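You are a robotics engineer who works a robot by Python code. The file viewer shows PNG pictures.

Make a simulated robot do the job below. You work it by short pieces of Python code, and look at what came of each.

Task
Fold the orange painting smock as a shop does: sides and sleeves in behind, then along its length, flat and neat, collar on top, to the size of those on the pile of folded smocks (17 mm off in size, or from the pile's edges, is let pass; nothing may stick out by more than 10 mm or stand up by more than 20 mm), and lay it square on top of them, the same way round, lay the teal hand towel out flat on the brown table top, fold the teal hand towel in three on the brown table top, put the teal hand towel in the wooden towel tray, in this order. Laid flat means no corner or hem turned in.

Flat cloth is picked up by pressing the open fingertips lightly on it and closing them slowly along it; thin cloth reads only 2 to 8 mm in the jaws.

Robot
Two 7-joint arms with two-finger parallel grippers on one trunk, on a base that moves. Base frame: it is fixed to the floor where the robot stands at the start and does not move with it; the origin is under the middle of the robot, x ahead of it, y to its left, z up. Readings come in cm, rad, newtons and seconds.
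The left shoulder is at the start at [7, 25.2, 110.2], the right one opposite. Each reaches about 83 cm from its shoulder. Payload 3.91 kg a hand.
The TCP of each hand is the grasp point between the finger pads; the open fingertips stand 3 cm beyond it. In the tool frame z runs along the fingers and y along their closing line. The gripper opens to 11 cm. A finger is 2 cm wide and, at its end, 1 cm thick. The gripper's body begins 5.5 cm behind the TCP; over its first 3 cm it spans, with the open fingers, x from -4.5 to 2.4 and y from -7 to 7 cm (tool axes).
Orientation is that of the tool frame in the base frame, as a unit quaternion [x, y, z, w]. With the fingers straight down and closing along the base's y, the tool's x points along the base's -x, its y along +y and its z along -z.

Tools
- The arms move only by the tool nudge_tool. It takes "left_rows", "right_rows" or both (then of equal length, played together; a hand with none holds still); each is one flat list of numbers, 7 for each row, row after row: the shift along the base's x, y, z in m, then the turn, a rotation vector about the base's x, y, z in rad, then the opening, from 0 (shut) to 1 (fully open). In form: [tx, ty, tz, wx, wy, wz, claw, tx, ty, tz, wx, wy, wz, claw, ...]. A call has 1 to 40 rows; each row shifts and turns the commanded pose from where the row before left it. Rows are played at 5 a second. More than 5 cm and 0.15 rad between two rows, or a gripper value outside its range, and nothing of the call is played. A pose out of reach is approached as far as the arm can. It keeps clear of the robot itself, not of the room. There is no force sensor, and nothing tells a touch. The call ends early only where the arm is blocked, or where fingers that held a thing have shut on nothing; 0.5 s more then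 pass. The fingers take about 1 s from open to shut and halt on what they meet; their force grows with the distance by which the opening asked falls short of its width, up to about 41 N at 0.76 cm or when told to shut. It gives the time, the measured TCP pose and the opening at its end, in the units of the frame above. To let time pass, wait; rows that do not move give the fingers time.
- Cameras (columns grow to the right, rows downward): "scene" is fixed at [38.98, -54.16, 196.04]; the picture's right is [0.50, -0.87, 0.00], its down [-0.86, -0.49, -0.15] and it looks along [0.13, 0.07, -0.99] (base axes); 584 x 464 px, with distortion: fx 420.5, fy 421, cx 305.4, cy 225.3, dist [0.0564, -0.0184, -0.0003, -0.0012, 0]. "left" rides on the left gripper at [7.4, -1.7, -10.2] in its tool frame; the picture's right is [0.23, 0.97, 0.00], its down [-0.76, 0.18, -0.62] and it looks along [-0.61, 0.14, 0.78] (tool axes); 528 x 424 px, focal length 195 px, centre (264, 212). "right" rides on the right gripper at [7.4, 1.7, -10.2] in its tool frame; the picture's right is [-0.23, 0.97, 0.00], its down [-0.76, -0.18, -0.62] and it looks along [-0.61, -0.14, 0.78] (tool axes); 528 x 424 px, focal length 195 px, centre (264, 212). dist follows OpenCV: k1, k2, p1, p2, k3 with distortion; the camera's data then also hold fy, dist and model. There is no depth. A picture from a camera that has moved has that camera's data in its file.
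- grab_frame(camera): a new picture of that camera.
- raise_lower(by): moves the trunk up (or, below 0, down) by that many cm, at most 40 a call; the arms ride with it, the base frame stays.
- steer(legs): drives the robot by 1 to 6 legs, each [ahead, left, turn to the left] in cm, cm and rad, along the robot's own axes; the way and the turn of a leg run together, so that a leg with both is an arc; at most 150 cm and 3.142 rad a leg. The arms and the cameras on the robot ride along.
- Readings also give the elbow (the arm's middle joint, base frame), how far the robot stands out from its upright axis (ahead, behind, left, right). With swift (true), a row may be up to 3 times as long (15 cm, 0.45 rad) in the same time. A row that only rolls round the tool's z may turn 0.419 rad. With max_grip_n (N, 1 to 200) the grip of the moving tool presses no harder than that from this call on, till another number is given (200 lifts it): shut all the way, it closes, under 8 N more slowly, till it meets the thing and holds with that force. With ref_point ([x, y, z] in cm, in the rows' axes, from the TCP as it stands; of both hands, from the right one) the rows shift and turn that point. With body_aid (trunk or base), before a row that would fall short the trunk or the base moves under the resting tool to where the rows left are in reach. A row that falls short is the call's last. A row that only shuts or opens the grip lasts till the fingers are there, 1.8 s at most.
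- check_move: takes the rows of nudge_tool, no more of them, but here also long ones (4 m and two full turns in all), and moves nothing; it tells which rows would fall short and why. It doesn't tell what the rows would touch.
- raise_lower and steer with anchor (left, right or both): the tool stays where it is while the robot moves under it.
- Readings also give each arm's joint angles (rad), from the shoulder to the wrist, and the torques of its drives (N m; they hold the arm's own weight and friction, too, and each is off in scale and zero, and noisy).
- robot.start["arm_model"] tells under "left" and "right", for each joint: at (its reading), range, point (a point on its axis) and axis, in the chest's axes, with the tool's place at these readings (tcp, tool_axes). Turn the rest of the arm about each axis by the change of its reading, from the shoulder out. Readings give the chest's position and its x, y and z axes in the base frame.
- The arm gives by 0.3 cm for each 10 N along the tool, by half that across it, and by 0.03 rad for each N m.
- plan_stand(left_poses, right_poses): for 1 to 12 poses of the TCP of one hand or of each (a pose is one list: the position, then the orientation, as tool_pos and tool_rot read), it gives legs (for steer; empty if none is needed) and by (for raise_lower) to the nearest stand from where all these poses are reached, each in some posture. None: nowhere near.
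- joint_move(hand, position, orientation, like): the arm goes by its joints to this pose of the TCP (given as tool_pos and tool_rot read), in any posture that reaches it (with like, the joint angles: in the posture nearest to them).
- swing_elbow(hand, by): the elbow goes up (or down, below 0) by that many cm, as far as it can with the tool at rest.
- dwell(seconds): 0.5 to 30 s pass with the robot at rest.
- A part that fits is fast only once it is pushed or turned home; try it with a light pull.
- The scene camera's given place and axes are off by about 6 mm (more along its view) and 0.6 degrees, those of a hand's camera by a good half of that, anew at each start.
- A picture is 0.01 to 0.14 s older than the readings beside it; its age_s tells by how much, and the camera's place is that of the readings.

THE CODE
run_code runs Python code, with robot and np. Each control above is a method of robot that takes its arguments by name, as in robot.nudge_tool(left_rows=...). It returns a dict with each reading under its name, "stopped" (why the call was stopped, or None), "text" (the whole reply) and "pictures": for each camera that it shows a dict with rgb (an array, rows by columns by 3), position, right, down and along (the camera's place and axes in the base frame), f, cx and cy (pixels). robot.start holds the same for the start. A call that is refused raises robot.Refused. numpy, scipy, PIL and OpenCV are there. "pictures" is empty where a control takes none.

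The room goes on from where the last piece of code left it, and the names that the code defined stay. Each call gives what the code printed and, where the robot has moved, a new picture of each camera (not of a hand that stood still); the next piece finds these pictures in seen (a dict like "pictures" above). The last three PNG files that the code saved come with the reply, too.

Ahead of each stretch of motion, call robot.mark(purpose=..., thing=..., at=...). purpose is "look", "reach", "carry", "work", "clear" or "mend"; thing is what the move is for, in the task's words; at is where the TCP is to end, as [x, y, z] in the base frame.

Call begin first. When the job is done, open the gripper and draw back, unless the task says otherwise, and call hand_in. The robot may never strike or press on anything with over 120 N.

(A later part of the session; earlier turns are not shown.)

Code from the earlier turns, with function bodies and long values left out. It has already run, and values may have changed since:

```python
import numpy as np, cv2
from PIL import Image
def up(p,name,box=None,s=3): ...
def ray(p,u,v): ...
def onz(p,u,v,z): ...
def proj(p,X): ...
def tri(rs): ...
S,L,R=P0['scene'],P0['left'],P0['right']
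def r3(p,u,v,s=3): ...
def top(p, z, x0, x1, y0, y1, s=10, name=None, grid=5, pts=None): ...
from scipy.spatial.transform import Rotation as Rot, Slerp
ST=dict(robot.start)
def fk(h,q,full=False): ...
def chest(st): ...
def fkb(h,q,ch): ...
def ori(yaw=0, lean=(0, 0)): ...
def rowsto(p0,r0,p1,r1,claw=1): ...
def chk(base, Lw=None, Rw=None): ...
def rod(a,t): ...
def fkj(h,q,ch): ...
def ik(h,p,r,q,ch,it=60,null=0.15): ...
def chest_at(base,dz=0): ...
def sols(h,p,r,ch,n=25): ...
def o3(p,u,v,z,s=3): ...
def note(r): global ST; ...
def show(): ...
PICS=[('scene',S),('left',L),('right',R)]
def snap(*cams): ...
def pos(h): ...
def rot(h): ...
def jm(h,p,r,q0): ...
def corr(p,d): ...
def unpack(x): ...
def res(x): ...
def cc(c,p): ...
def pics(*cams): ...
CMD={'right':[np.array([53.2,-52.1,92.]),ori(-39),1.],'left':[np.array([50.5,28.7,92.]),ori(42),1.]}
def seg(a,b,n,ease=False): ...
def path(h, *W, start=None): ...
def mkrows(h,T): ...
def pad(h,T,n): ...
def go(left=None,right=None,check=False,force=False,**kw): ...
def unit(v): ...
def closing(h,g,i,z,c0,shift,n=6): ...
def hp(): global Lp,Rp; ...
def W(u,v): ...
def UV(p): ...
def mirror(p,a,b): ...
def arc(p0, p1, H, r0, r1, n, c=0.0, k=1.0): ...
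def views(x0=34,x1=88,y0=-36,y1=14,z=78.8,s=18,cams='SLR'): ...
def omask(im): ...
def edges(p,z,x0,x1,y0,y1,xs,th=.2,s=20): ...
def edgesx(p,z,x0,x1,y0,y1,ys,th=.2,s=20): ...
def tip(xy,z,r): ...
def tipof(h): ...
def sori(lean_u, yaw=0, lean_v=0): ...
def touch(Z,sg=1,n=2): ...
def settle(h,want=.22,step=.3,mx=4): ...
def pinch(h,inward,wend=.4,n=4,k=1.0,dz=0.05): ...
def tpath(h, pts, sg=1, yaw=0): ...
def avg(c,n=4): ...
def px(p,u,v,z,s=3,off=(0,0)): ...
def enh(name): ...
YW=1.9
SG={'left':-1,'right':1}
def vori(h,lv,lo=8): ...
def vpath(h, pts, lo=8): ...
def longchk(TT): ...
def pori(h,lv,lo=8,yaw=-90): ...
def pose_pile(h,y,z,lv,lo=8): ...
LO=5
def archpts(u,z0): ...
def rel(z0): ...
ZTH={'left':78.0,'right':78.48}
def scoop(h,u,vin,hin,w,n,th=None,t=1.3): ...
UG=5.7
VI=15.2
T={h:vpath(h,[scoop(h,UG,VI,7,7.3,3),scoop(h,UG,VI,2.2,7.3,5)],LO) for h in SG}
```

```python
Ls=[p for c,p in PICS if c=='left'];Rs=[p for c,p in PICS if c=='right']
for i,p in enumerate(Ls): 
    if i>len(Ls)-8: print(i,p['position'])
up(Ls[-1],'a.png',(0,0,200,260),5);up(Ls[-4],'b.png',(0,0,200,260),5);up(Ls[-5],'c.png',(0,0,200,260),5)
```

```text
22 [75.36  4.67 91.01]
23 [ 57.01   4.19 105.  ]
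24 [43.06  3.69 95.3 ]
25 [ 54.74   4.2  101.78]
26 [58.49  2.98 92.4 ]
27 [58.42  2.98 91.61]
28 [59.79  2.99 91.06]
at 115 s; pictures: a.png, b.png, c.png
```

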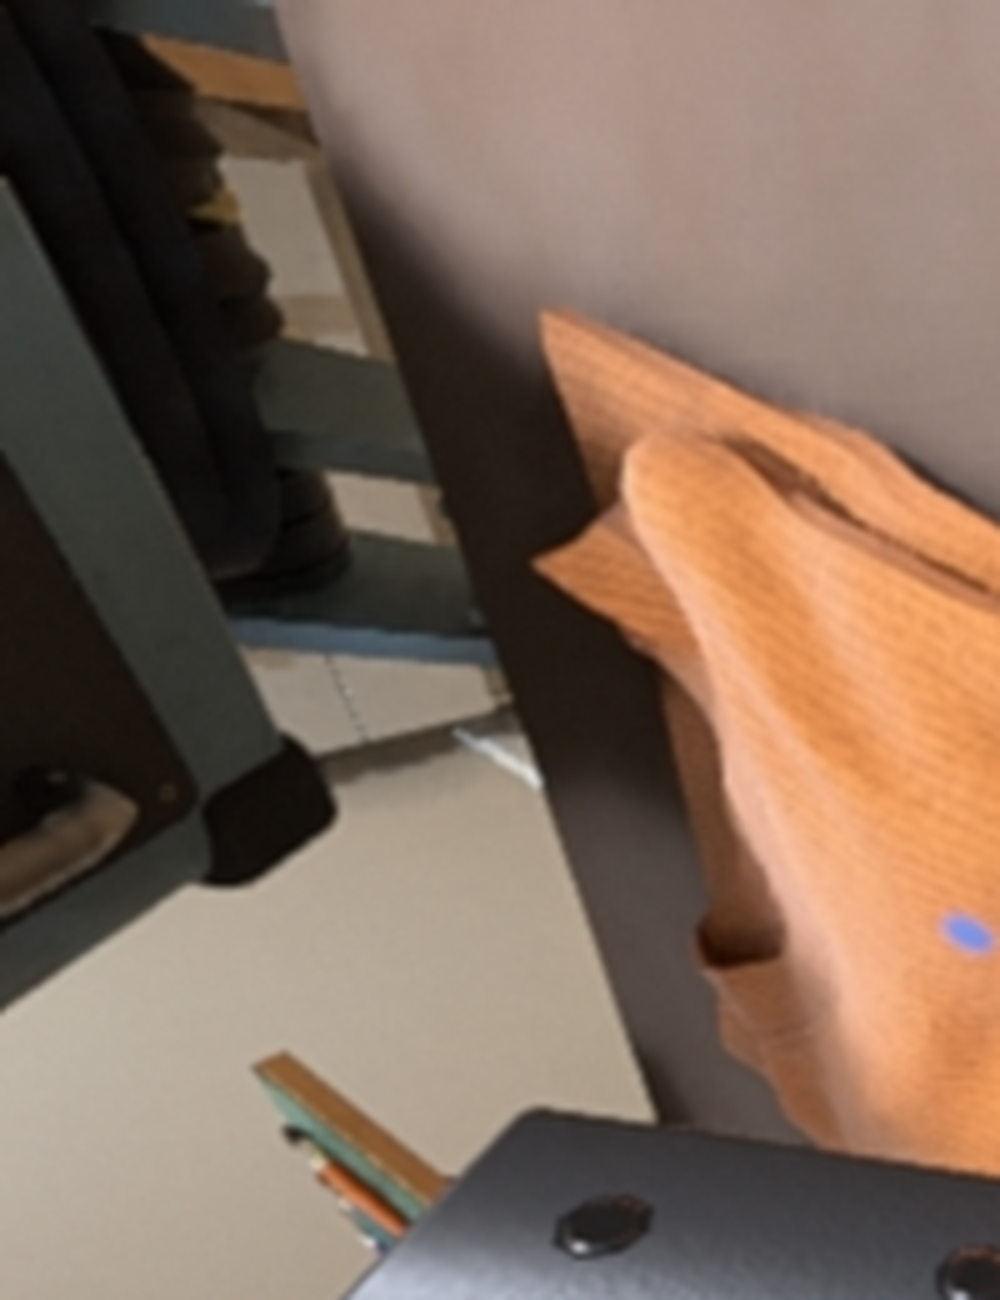

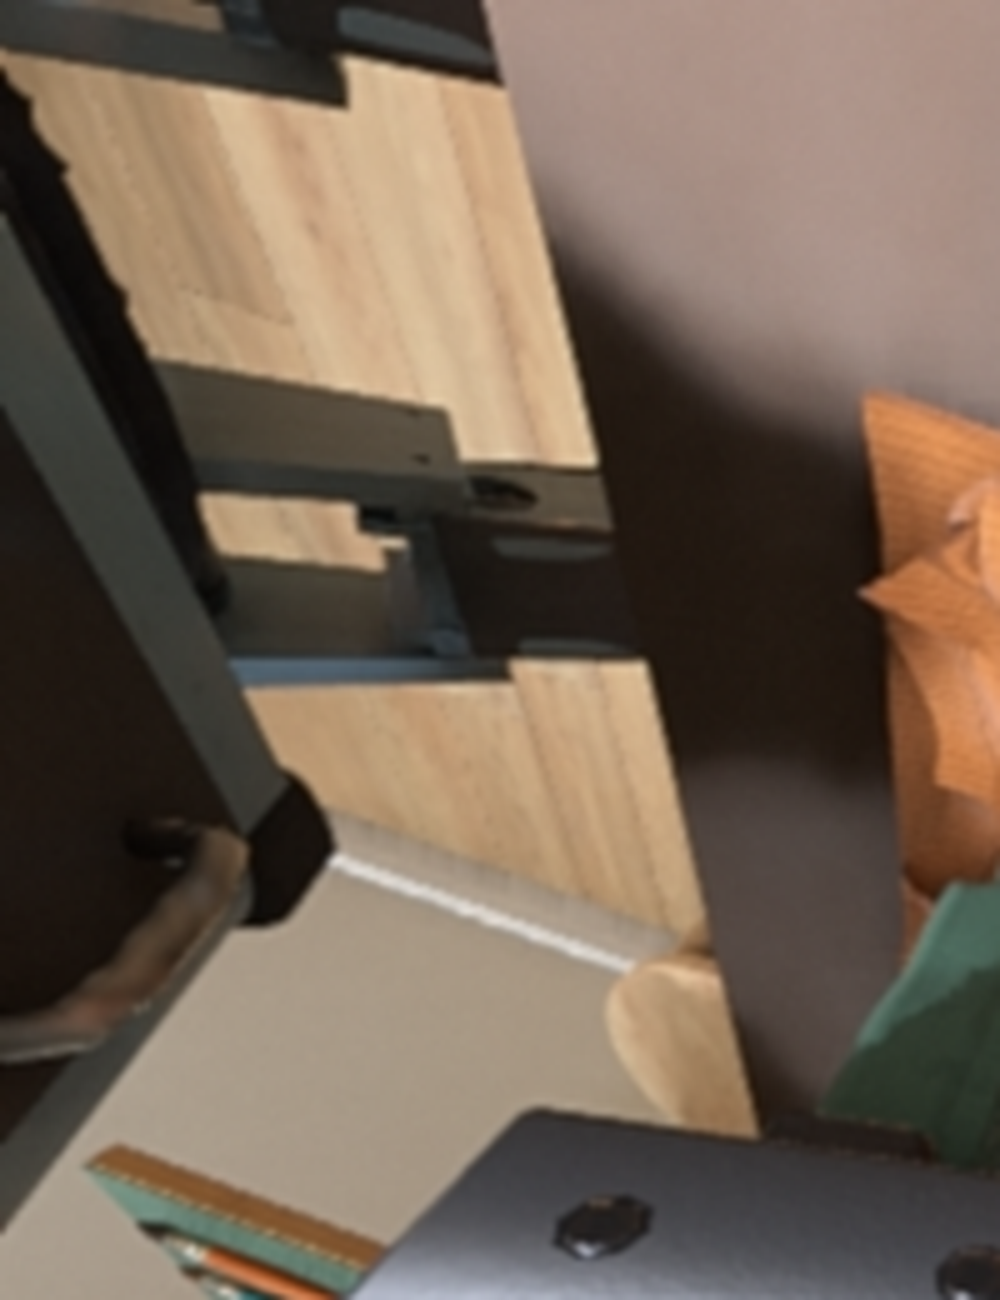

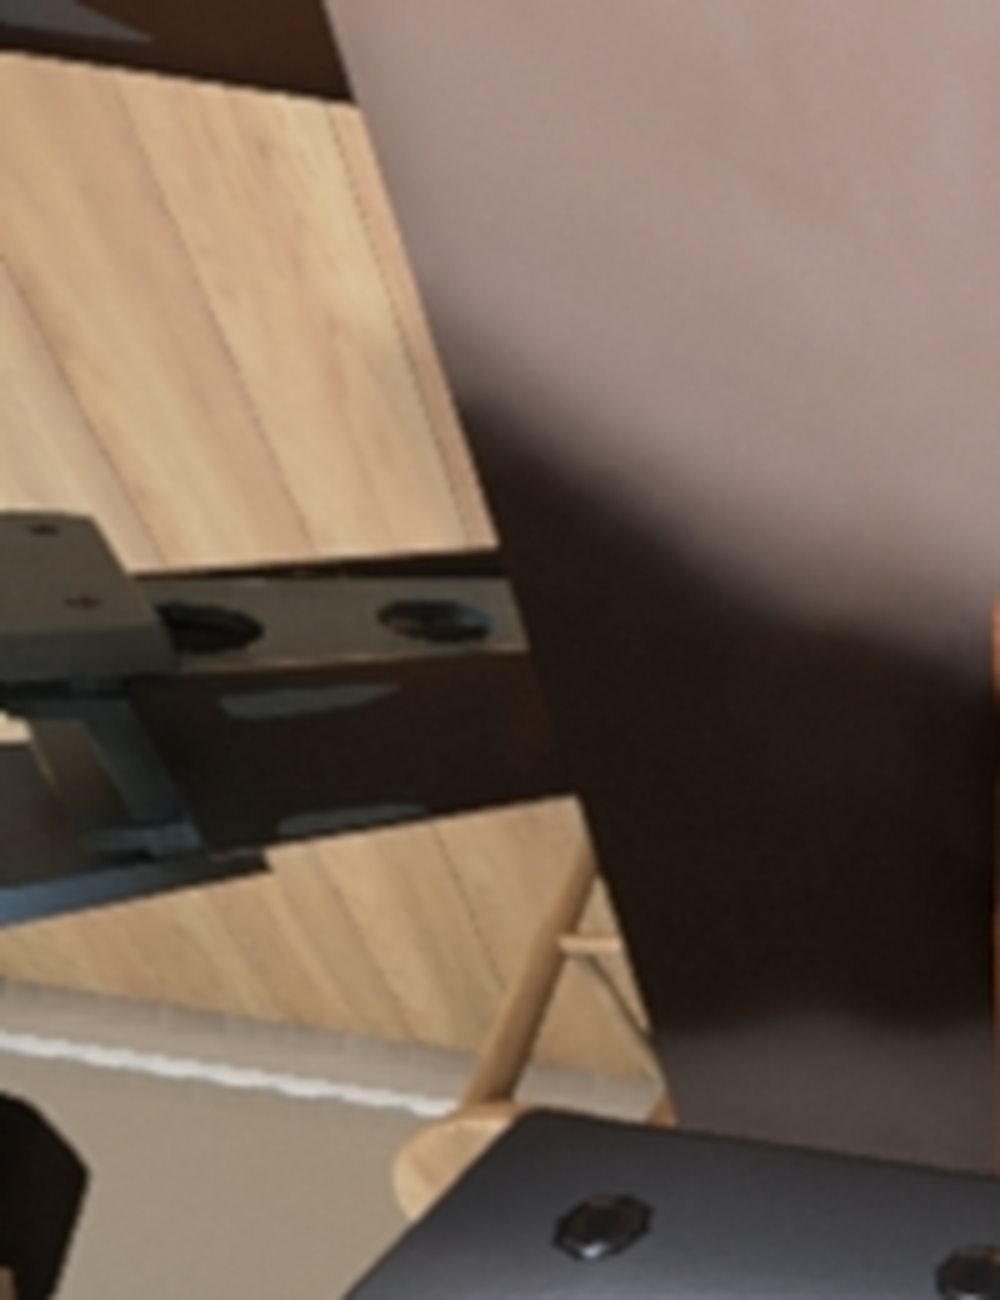

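```python
A,B,C=[cc('left',Ls[i]) for i in(-1,-4,-5)]
b0=np.array([15.3,-10.15,0])
for n,rs in[('bumper',[r3(A,335,810,5),r3(B,333,848,5),r3(C,88,1178,5)]),('thigh plate end outer',[r3(B,512,680,5),r3(C,270,868,5)]),('thigh plate inner',[r3(B,445,408,5),r3(C,92,517,5)]),('hole',[r3(B,500,493,5),r3(C,205,627,5)]),('stool seat',[r3(B,607,1010,5),r3(C,393,1175,5)])]:
    X,e=tri(rs);print(n,X,'rel',X-b0,e)
```

```text
bumper [ 13.99 -27.13  77.95] rel [ -1.31 -16.98  77.95] [0.19, 0.03, 0.2]
thigh plate end outer [  9.64 -26.41  64.81] rel [ -5.66 -16.26  64.81] [0.04, 0.04]
thigh plate inner [  5.43 -16.41  60.41] rel [-9.87 -6.26 60.41] [0.05, 0.05]
hole [  8.46 -18.82  61.54] rel [-6.84 -8.67 61.54] [0.05, 0.05]
stool seat [-19.01 -81.75  42.67] rel [-34.31 -71.6   42.67] [0.07, 0.07]
at 115 s; pictures: none, as the robot has not moved
```

```python
DZ={'left':0,'right':.48}
def lift(h): return [(UG,15.6,81.5+DZ[h],27,0,2),(UG,14.3,88+DZ[h],22,0,3),(UG,14.5,95+DZ[h],17,0,3),(UG,16,100+DZ[h],14,0,3)]
go(**{h:vpath(h,lift(h),LO) for h in SG})
Sp=avg('scene',2);Lp,Rp=pics('left','right');up(Sp,'s.png',(110,30,330,240),5);up(Lp,'l.png',(100,40,400,280),4);up(Rp,'r.png',(130,40,430,280),4)
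```

```text
left cmd [ 56.42  -5.34 102.9 ] err [0.02 0.01 0.01] rot 0.002 w 1.33 tq [20.35, 0.93, 7.1, -0.66, 0.33, 0.15, 0.07]
right cmd [ 56.81 -17.26 103.38] err [0.06 0.05 0.02] rot 0.004 w 1.26 tq [17.81, -0.54, 7.94, -0.82, 0.21, -0.02, 0.08]
at 124 s; pictures: scene, right, left, s.png, l.png, r.png
```

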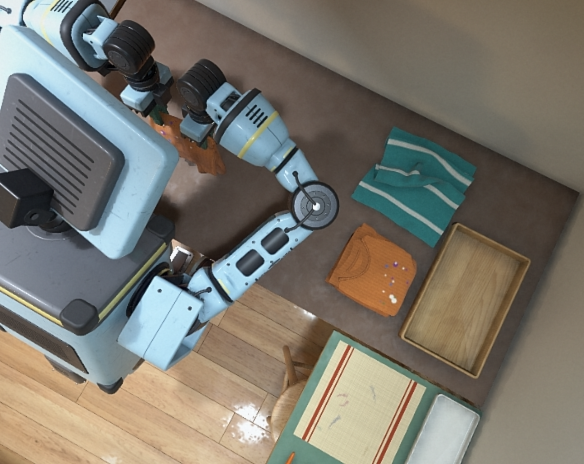

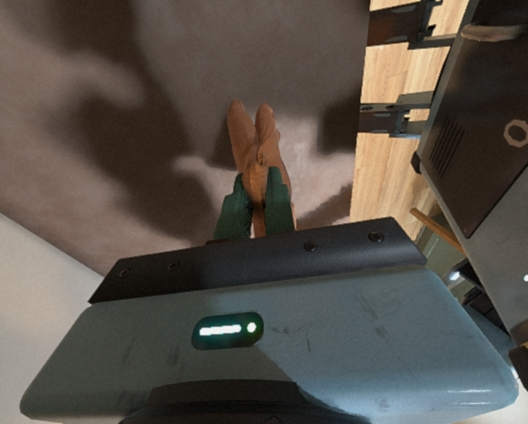

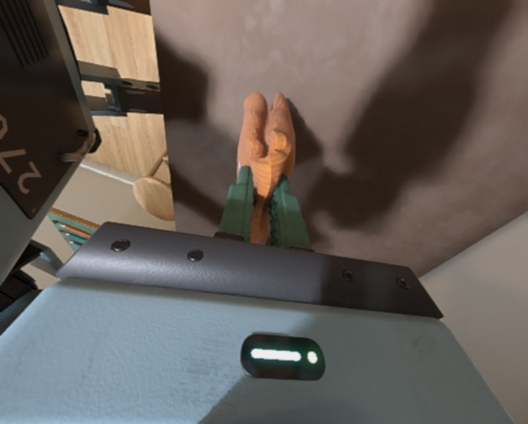

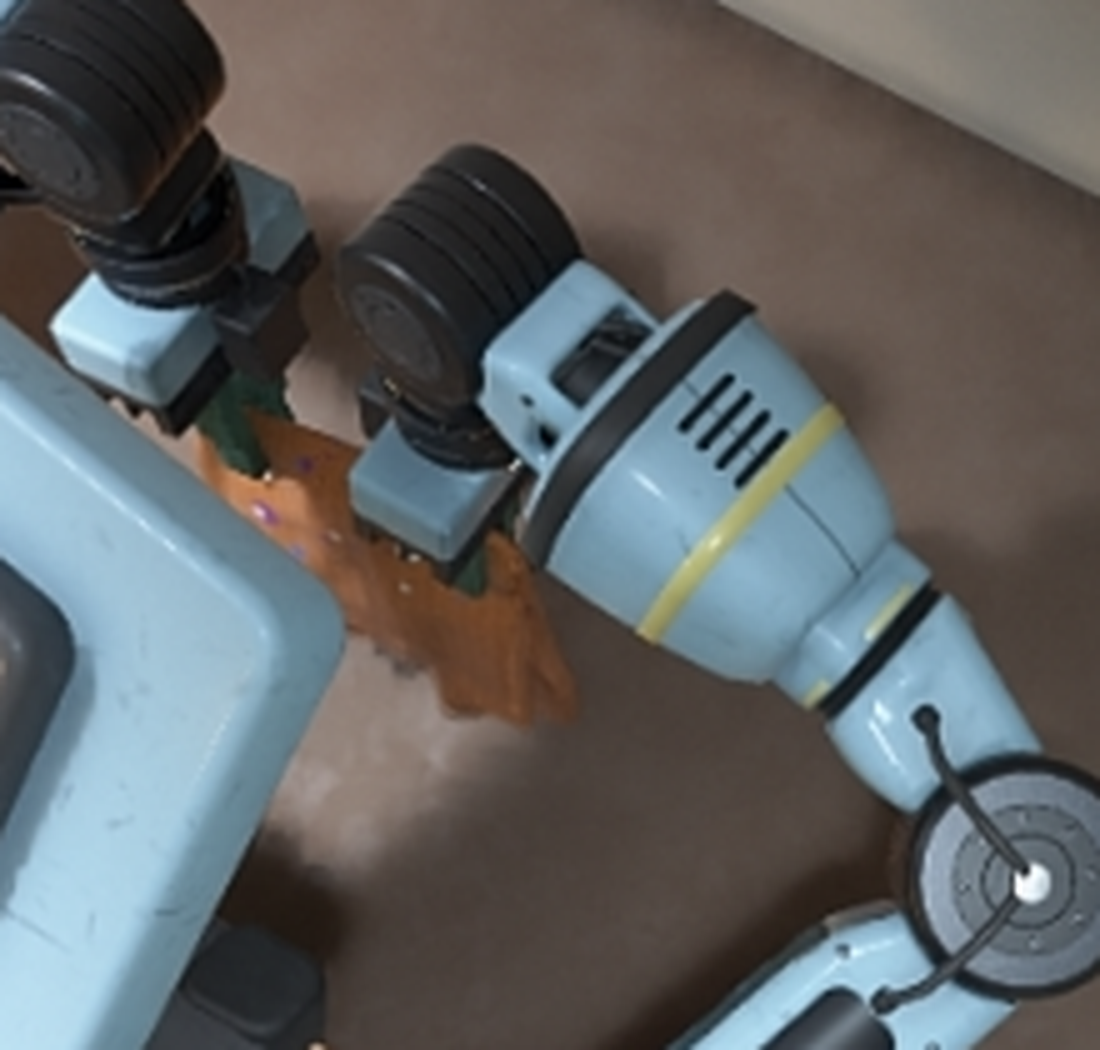

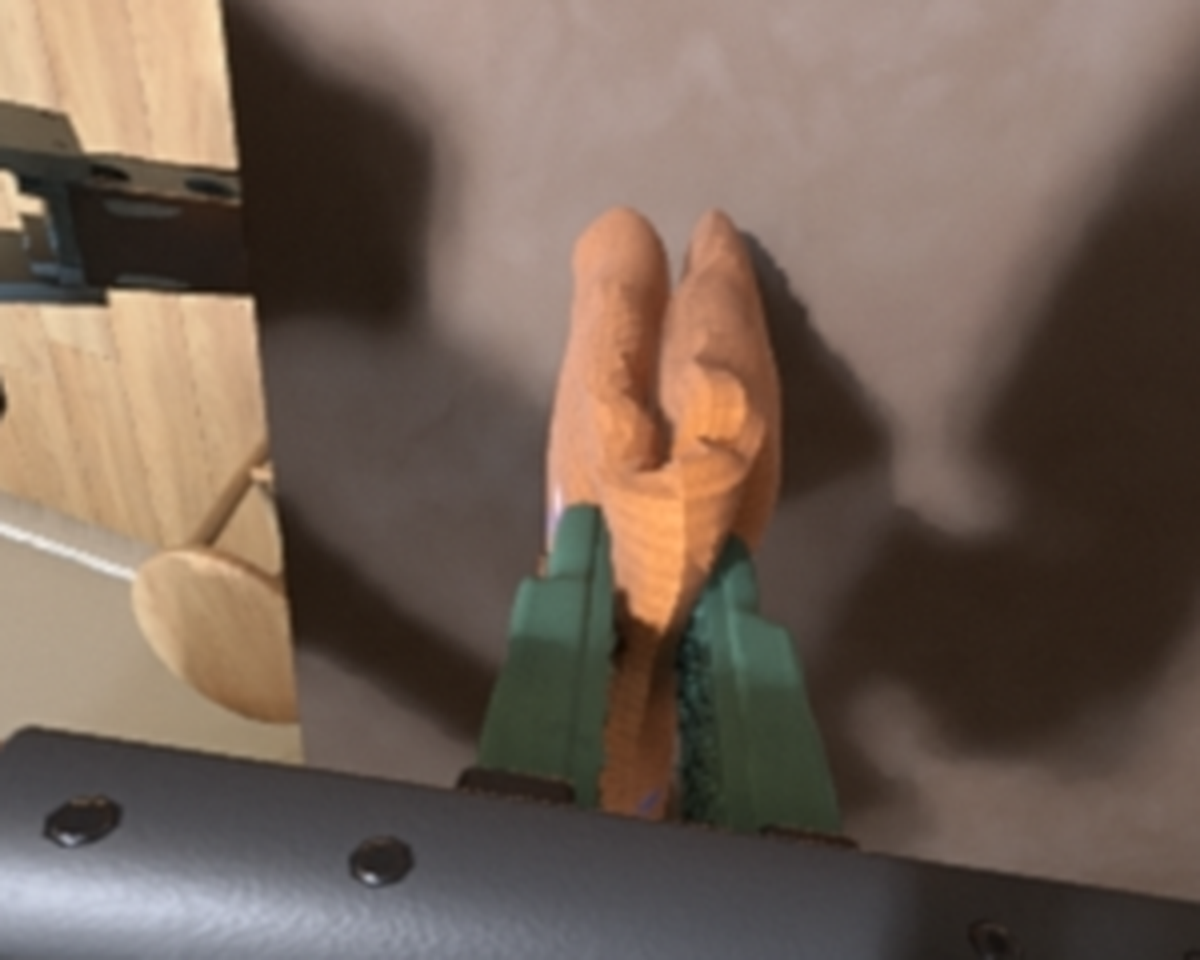

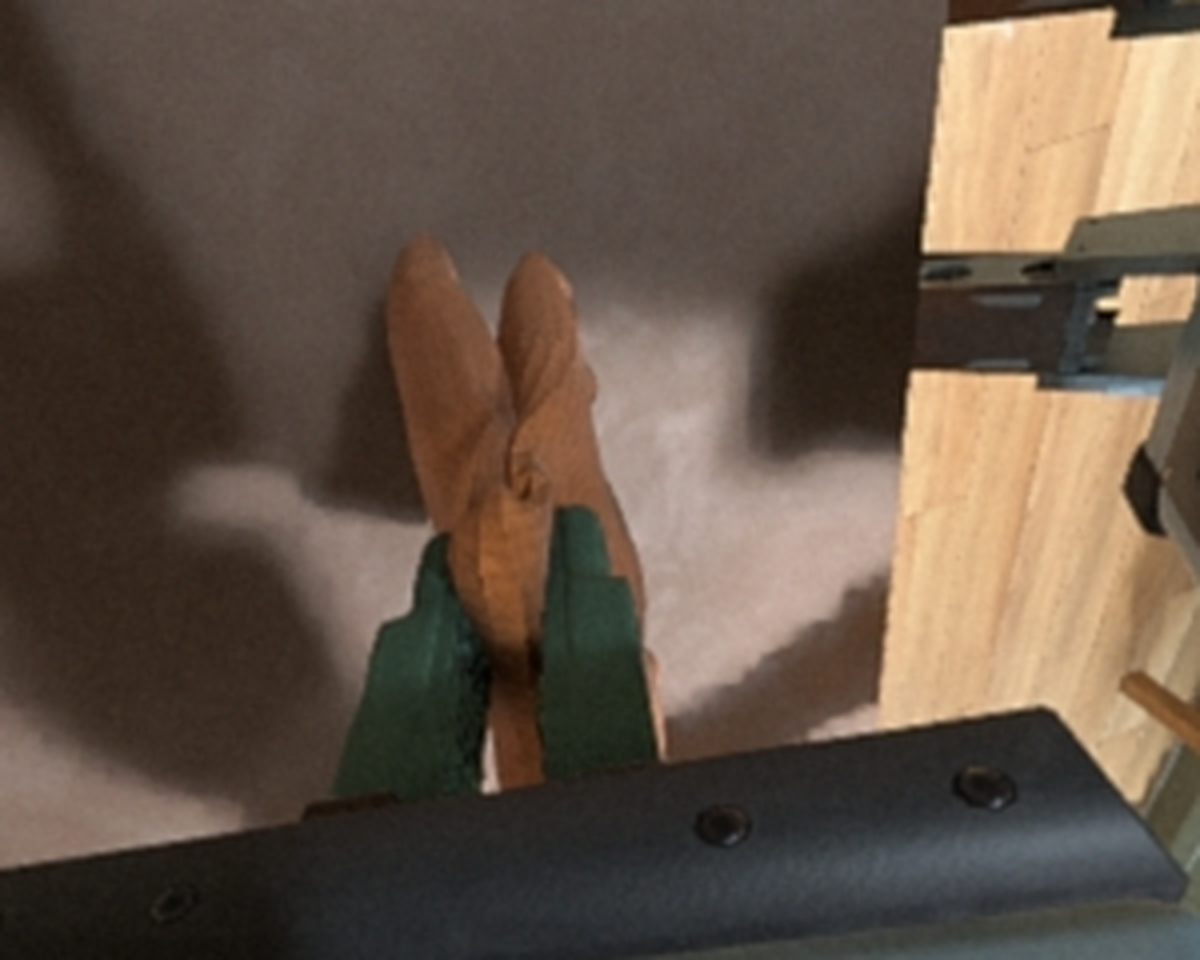

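```python
def two(cx,cy,z,psi,lean,claw=0.,ug=None):
    ug=UG if ug is None else ug
    a=np.radians(psi);u=np.array([np.sin(a),-np.cos(a)]);out={}
    for h in SG:
        r=Rot.from_euler('z',psi-YW,degrees=True)*vori(h,lean,LO)
        out[h]=[tip(np.array([cx,cy])+SG[h]*ug*u,z+DZ[h],r),r,claw]
    return out
def twopath(start,pts):
    T={h:[] for h in SG};a=np.array(start,float)
    for p in pts:
        b=np.array(p[:6],float);n=p[6]
        for i in range(1,n+1):
            q=two(*(a+(b-a)*i/n))
            for h in SG: T[h].append(q[h])
        a=b
    return T
BF=(11.5,-32,np.radians(-57))
c0=W(0,16)
T=twopath([*c0,100,YW,14,0],[(61,4,104.5,-30,14,0,6)])
# preview of the laying-down from the new stand
def preview(base,seqs):
    W_={h:[(two(*s)[h][0],two(*s)[h][1]) for s in seqs] for h in SG}
    return chk(base,W_['left'],W_['right'])
print(preview(BF,[(51.6,-62,104,-90,14),(51.6,-68,98,-90,20),(51.6,-73,90,-90,20),(51.6,-76,85,-90,18)]))
print(preview(BF,[(51.6,-62,104,-90,14),(51.6,-68,98,-90,28),(51.6,-73,90,-90,28),(51.6,-76,85,-90,10),(51.6,-78,85,-90,0)]))
print(preview((12,-35,np.radians(-58)),[(51.6,-62,104,-90,14),(51.6,-68,98,-90,28),(51.6,-73,90,-90,28),(51.6,-76,85,-90,25),(51.6,-78,85,-90,0)]))
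print(longchk(T))
```

```text
every row is in reach
every row is in reach
every row is in reach
every row is in reach
at 124 s; pictures: scene
```

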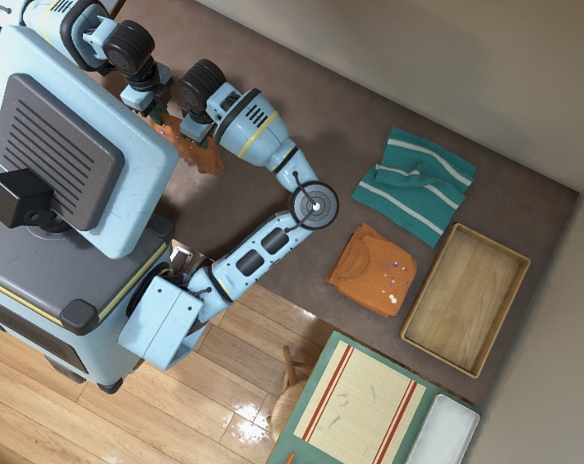

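```python
robot.mark(purpose='carry',thing='orange painting smock',at=[46,-76,87])
go(**twopath([*c0,100,YW,14,0],[(60,-1,104.5,-28,16,0,6)]))
bx,by,bh=ST['robot x, y, heading'];print(bx,by,bh)
pre={h:(pos(h),rot(h)) for h in SG}
r=note(robot.steer(legs=[[11.5-bx,-33-by,0.],[0.,0.,float(np.radians(-57)-bh)]]));show();print(r['text'][:200])
def resync():
    for h in SG: CMD[h]=[pos(h),rot(h),CMD[h][2]]
resync()
Sp=avg('scene',2);Lp,Rp=pics('left','right');up(Lp,'l.png',(0,0,528,300),3);up(Rp,'r.png',(0,0,528,300),3)
```

```text
left cmd [ 63.53   3.88 107.37] err [0.02 0.05 0.05] rot 0.003 w 1.3 tq [21.4, -0.06, 6.53, -2.02, 0.18, -0.07, -0.06]
right cmd [ 57.93  -6.65 107.85] err [0.07 0.05 0.11] rot 0.005 w 1.24 tq [17.9, 0.63, 8.21, -1.16, 0.17, 0.25, 0.14]
15.29 -9.77 0.002
STOPPED stopped in leg 1: the robot was blocked; the commanded pose is now the measured one
left [60.02, -18.01, 107.46] [0.844, 0.516, -0.109, -0.097] w 1.3 q [2.452, 0.49, -1.639, 1.536, 2.126, -1.869, -0.939] tq [21.74, 0.19, 6.32, -1.9, 0.25, -0.18, 0.07]
right [54.46, -28.54, 107.96] [-0.507, 0.85, 0.142, -0.033] w 1.24 q [2.281, 0.206, -1.333, 1.595, 2.004, -1.653, 0.403] tq [18.16, 0.64, 8.15, -1.22, 0.2, 0.26, 0.13]
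t 134.3 base [11.98, -31.87, -0.003] chest [17.36, -32.03, 111.29]
t: 134.3
left_tool_pos: [60.02, -18.01, 107.46]
left_tool_rot: [0.844, 0.516, -0.109, -0.097]
left_grip_width: 1.3
left_joint angles: [2.452, 0.49, -1.639, 1.536, 2.126, -1.869, -0.939]
left_joint tor
at 137 s; pictures: scene, right, left, l.png, r.png
```

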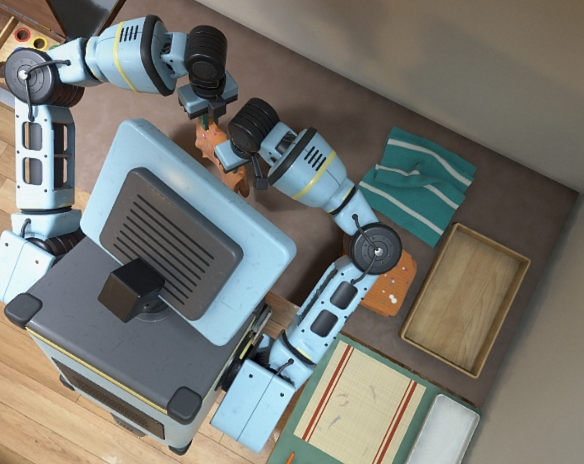

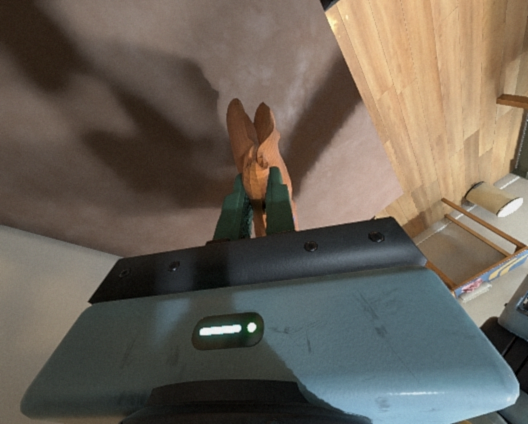

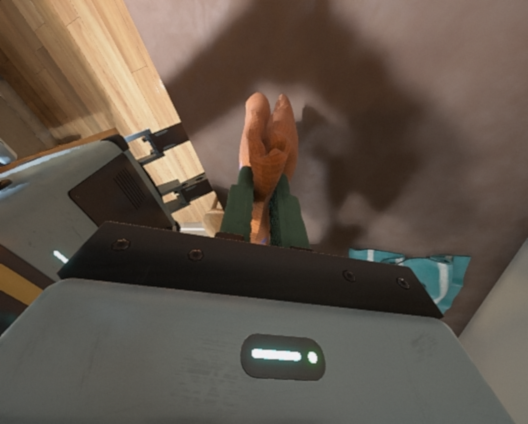

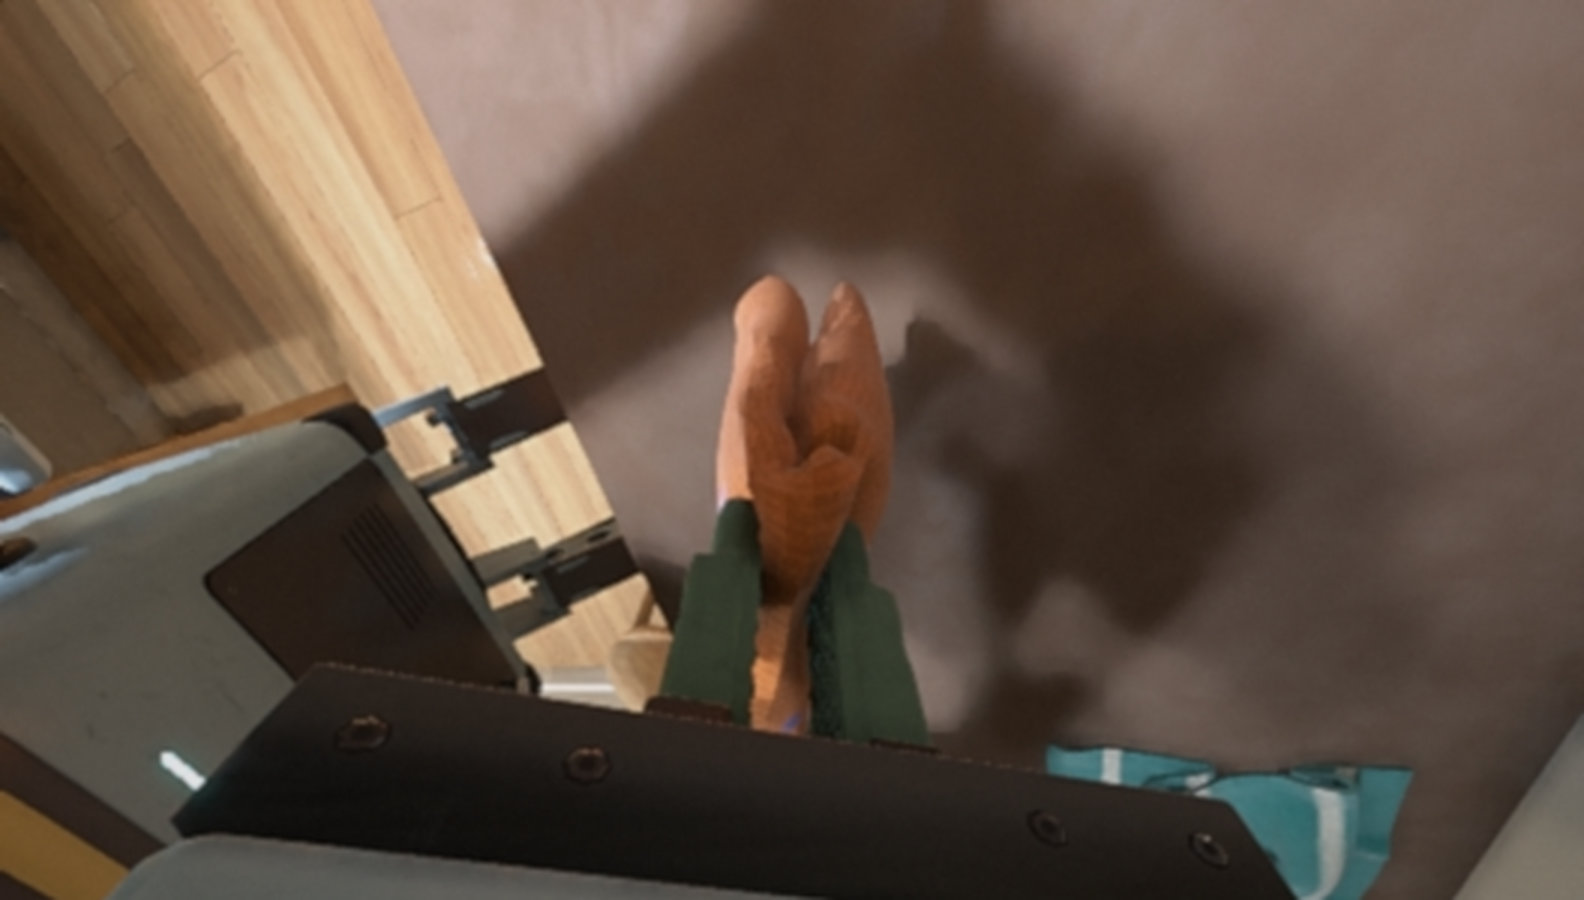

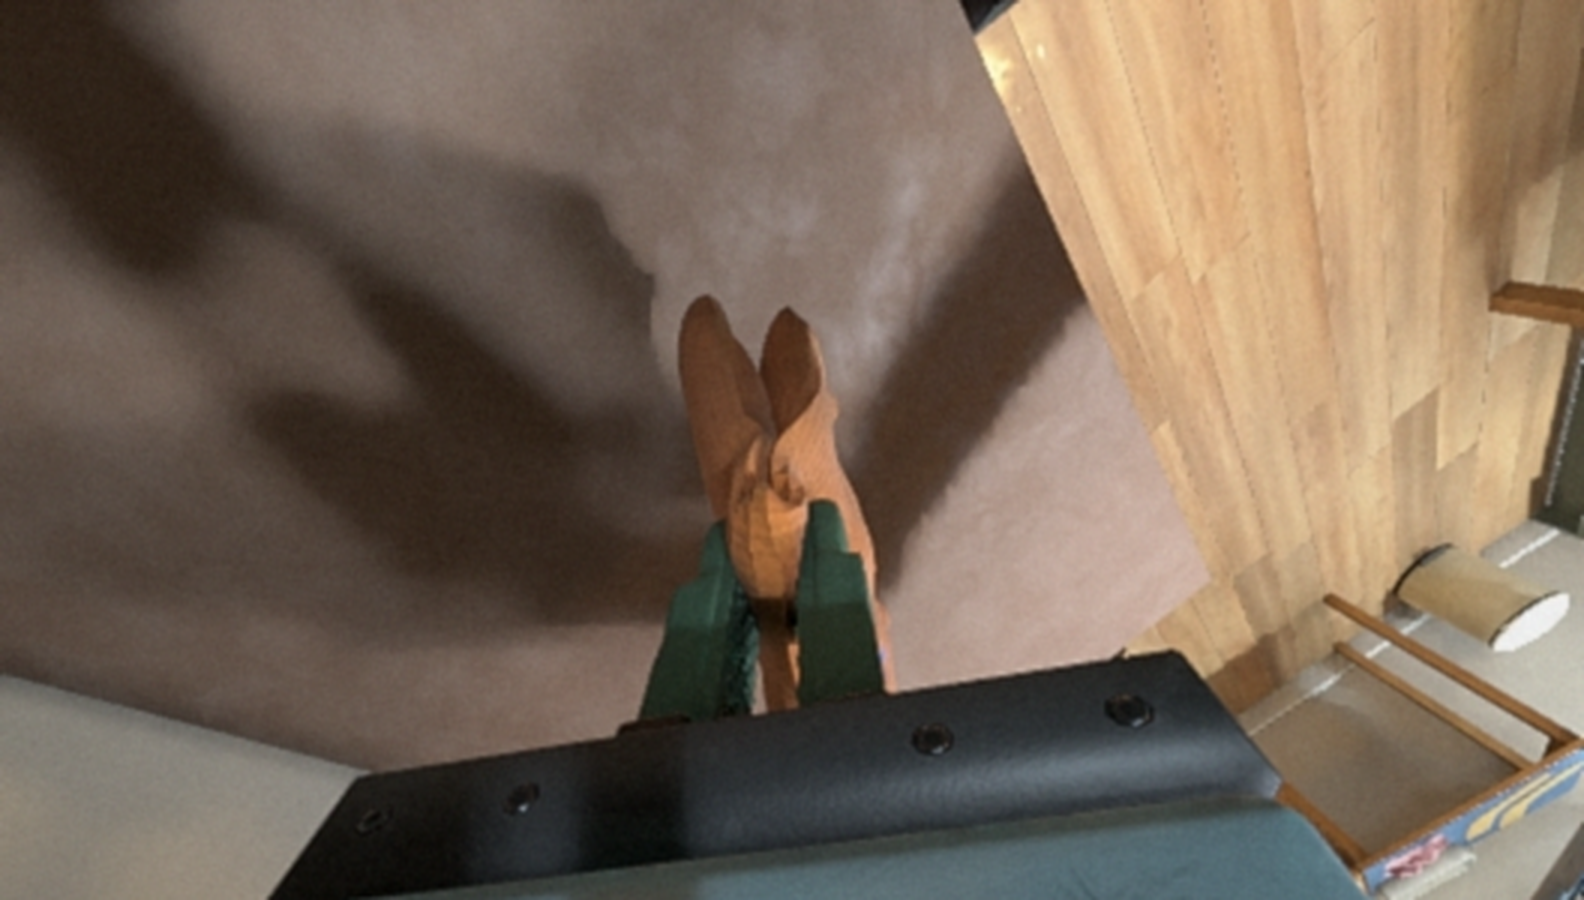

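```python
print(r['text'])
Sp=avg('scene',4);up(Sp,'s.png',(130,260,380,464),6)
Ss=[p for c,p in PICS if c=='scene'];print(len(Ss))
up(Ss[1],'s1.png',(130,230,380,464),6)
up(Lp,'l.png',(130,110,250,250),10)
```

```text
t: 134.3
left_tool_pos: [60.02, -18.01, 107.46]
left_tool_rot: [0.844, 0.516, -0.109, -0.097]
left_grip_width: 1.3
left_joint angles: [2.452, 0.49, -1.639, 1.536, 2.126, -1.869, -0.939]
left_joint torques: [21.74, 0.19, 6.32, -1.9, 0.25, -0.18, 0.07]
left_elbow: [48.02, 6.19, 121.11]
right_tool_pos: [54.46, -28.54, 107.96]
right_tool_rot: [-0.507, 0.85, 0.142, -0.033]
right_grip_width: 1.24
right_joint angles: [2.281, 0.206, -1.333, 1.595, 2.004, -1.653, 0.403]
right_joint torques: [18.16, 0.64, 8.15, -1.22, 0.2, 0.26, 0.13]
right_elbow: [51.51, -61.19, 117.4]
trunk travel left (down, up): [-36.7, 14.7]
robot x, y, heading: [11.98, -31.87, -0.003]
stands out: [59.0, 30.0, 45.0, 36.0]
chest position: [17.36, -32.03, 111.29]
chest axes: [[0.8701, -0.0016, -0.4928], [0.0023, 1.0, 0.0009], [0.4928, -0.0019, 0.8701]]
stopped in leg 1: the robot was blocked; the commanded pose is now the measured one
12
at 138 s; pictures: s.png, s1.png, l.png
```

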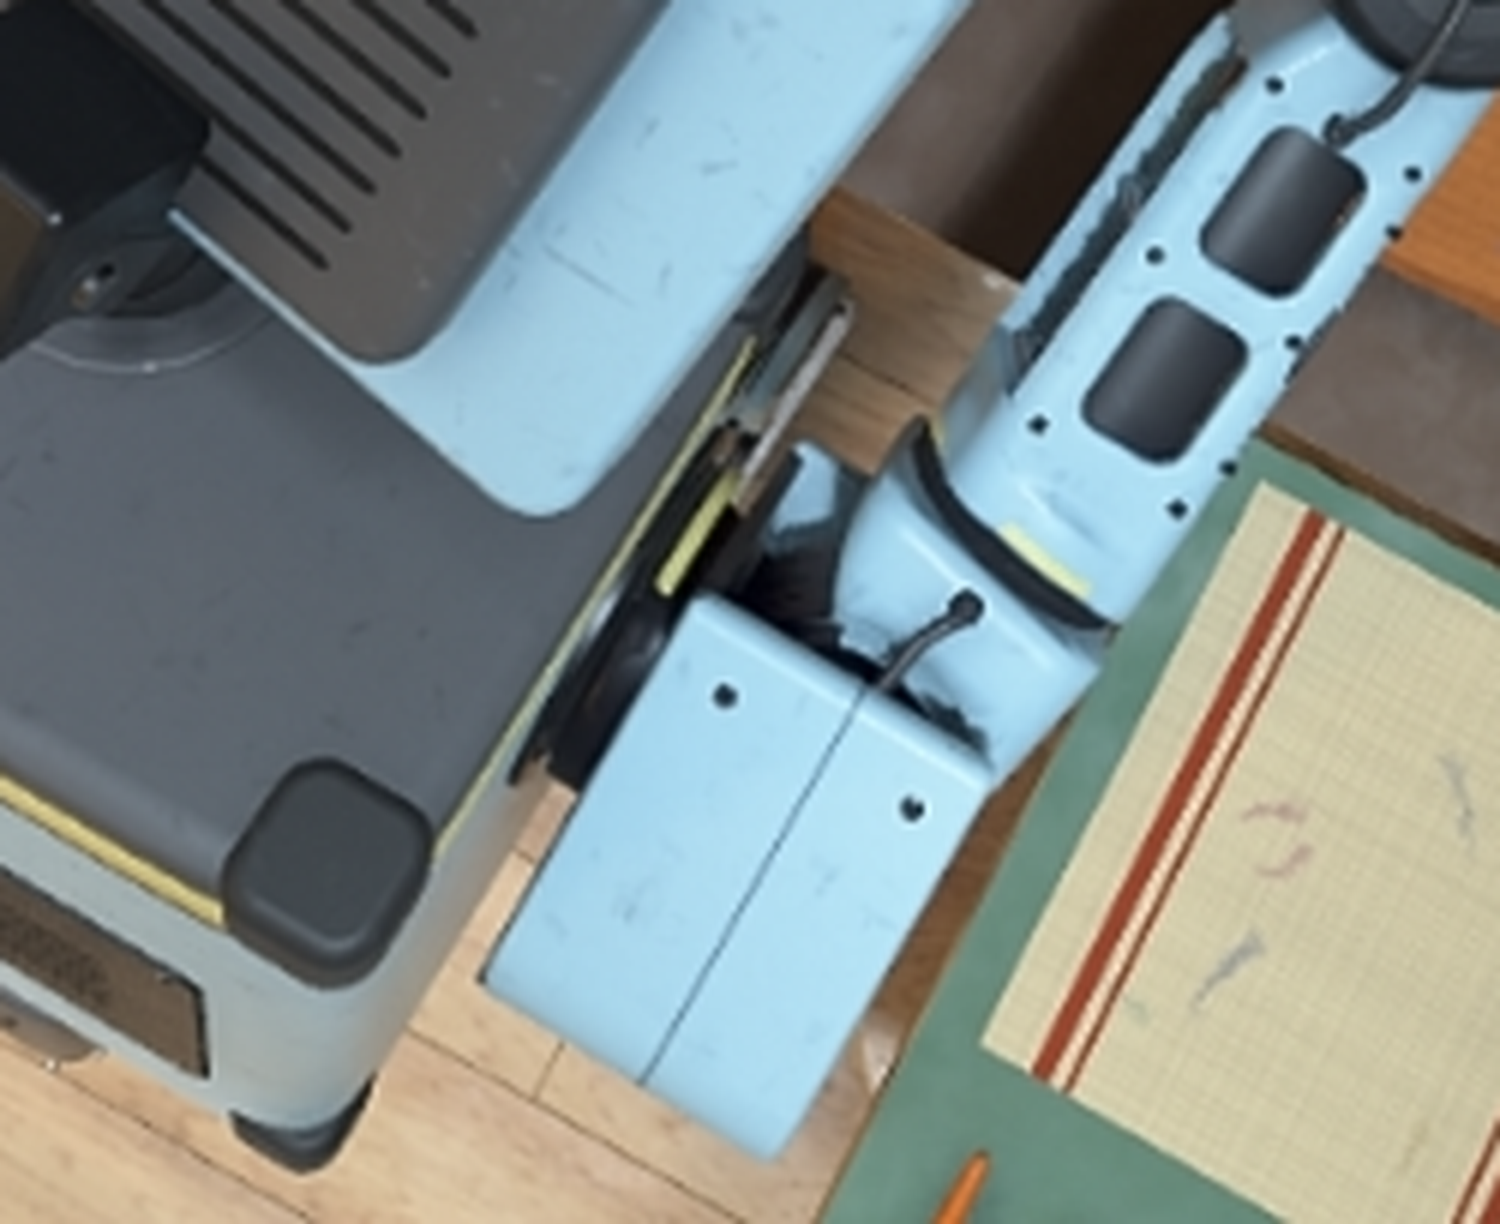

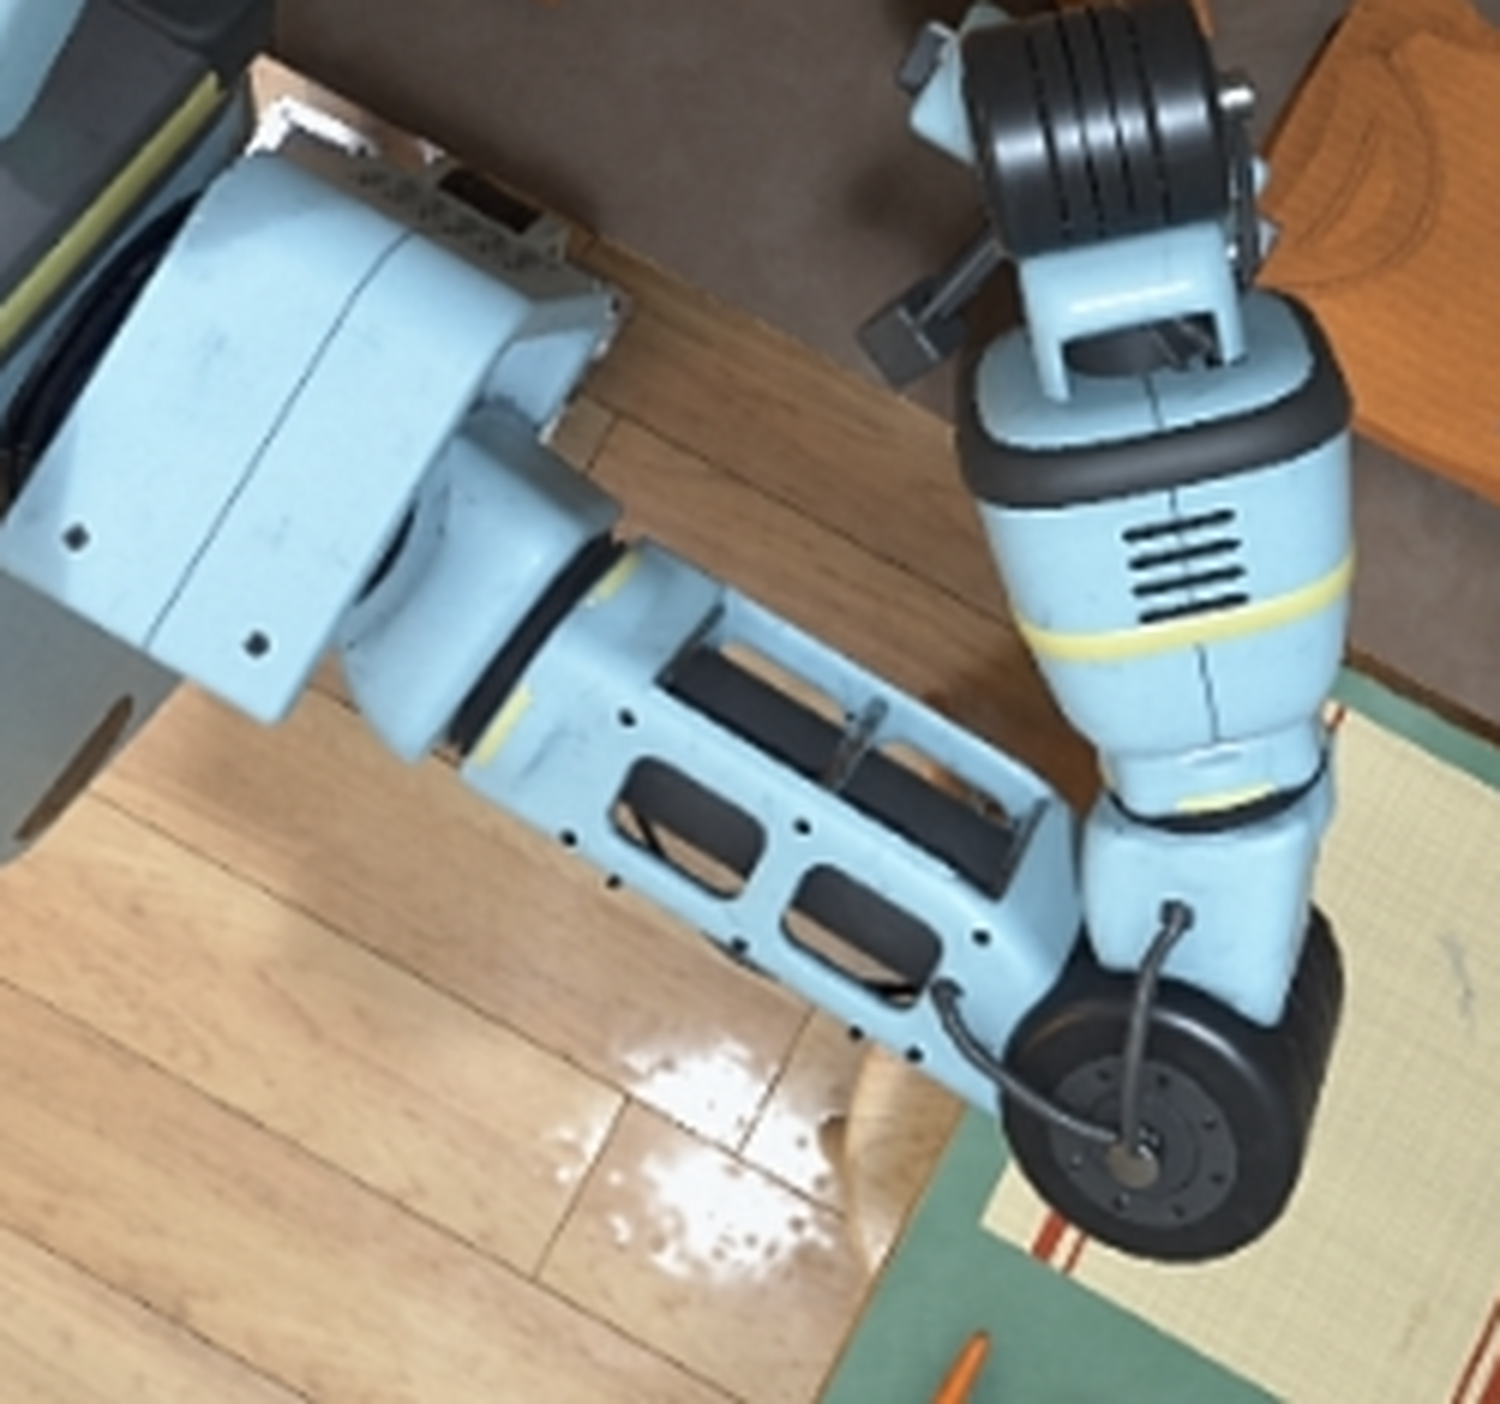

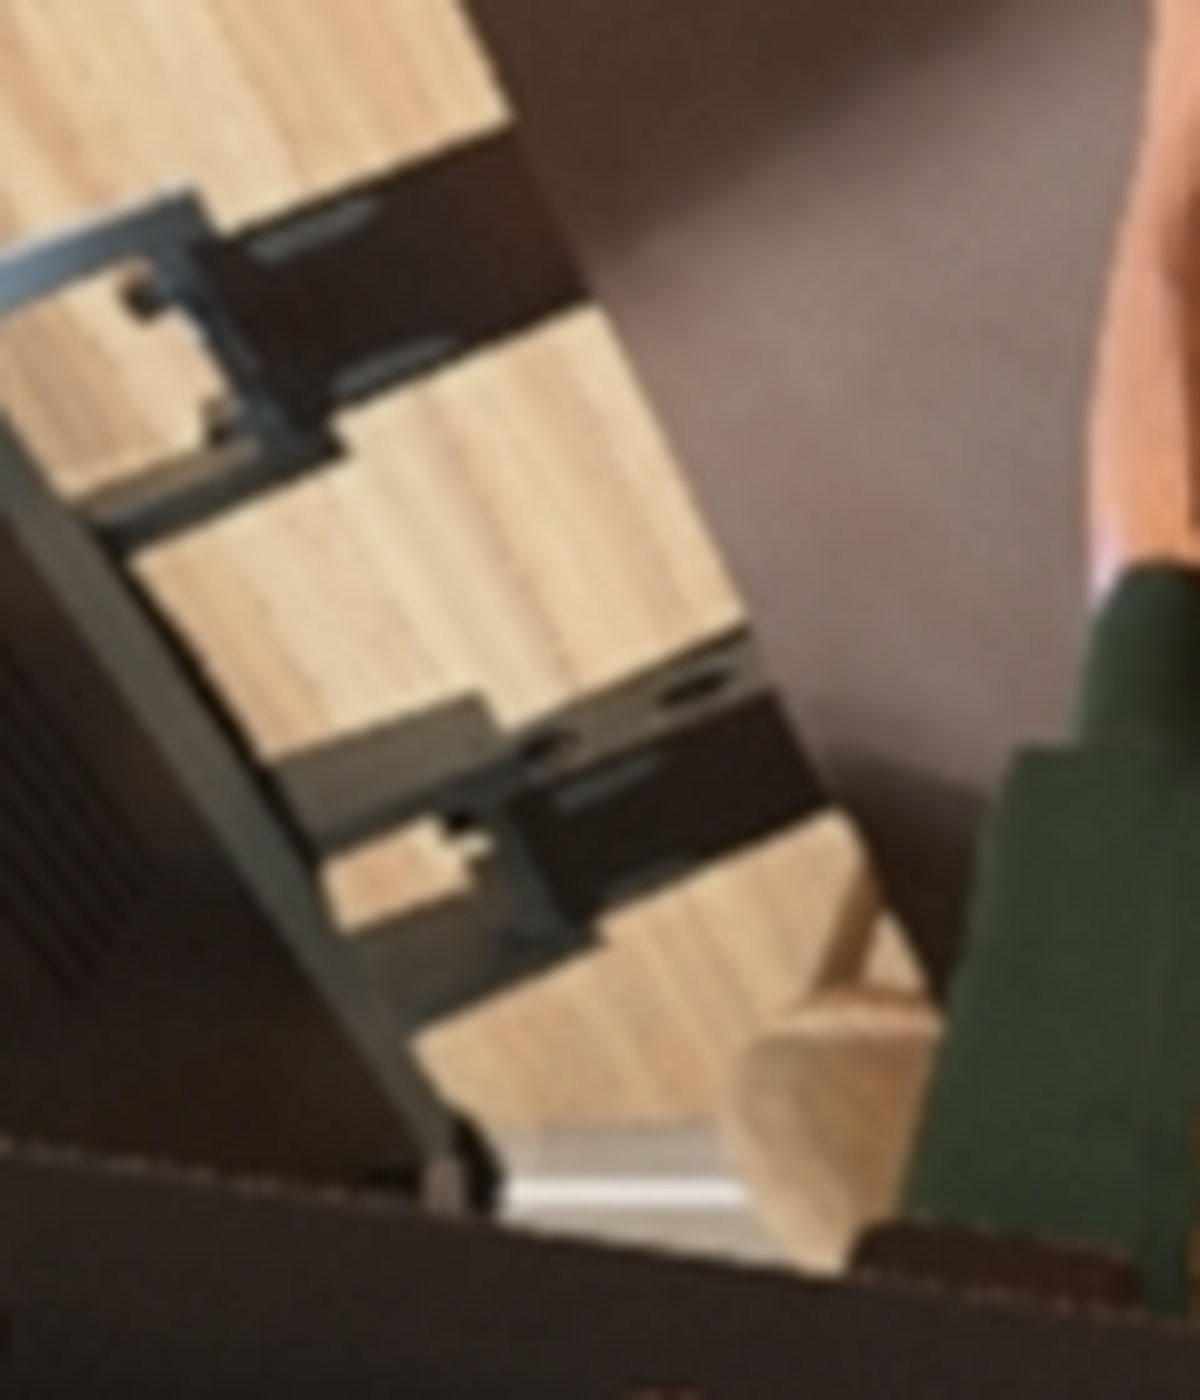

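```python
def crop(p,box,s): return np.array(Image.fromarray(p['rgb']).crop(box).resize(((box[2]-box[0])*s,(box[3]-box[1])*s),Image.LANCZOS))
box=(255,335,325,460)
Image.fromarray(np.hstack([crop(Ss[0],box,7),crop(Ss[-2],box,7),crop(Sp,box,7)])).save('s.png')
a=top(Lp,43,-30,30,-100,-40,10,'l.png',grid=5);b=top(cc('right',R),43,-30,30,-100,-40,10,'r.png',grid=5)
```

```text
at 138 s; pictures: s.png, l.png, r.png
```

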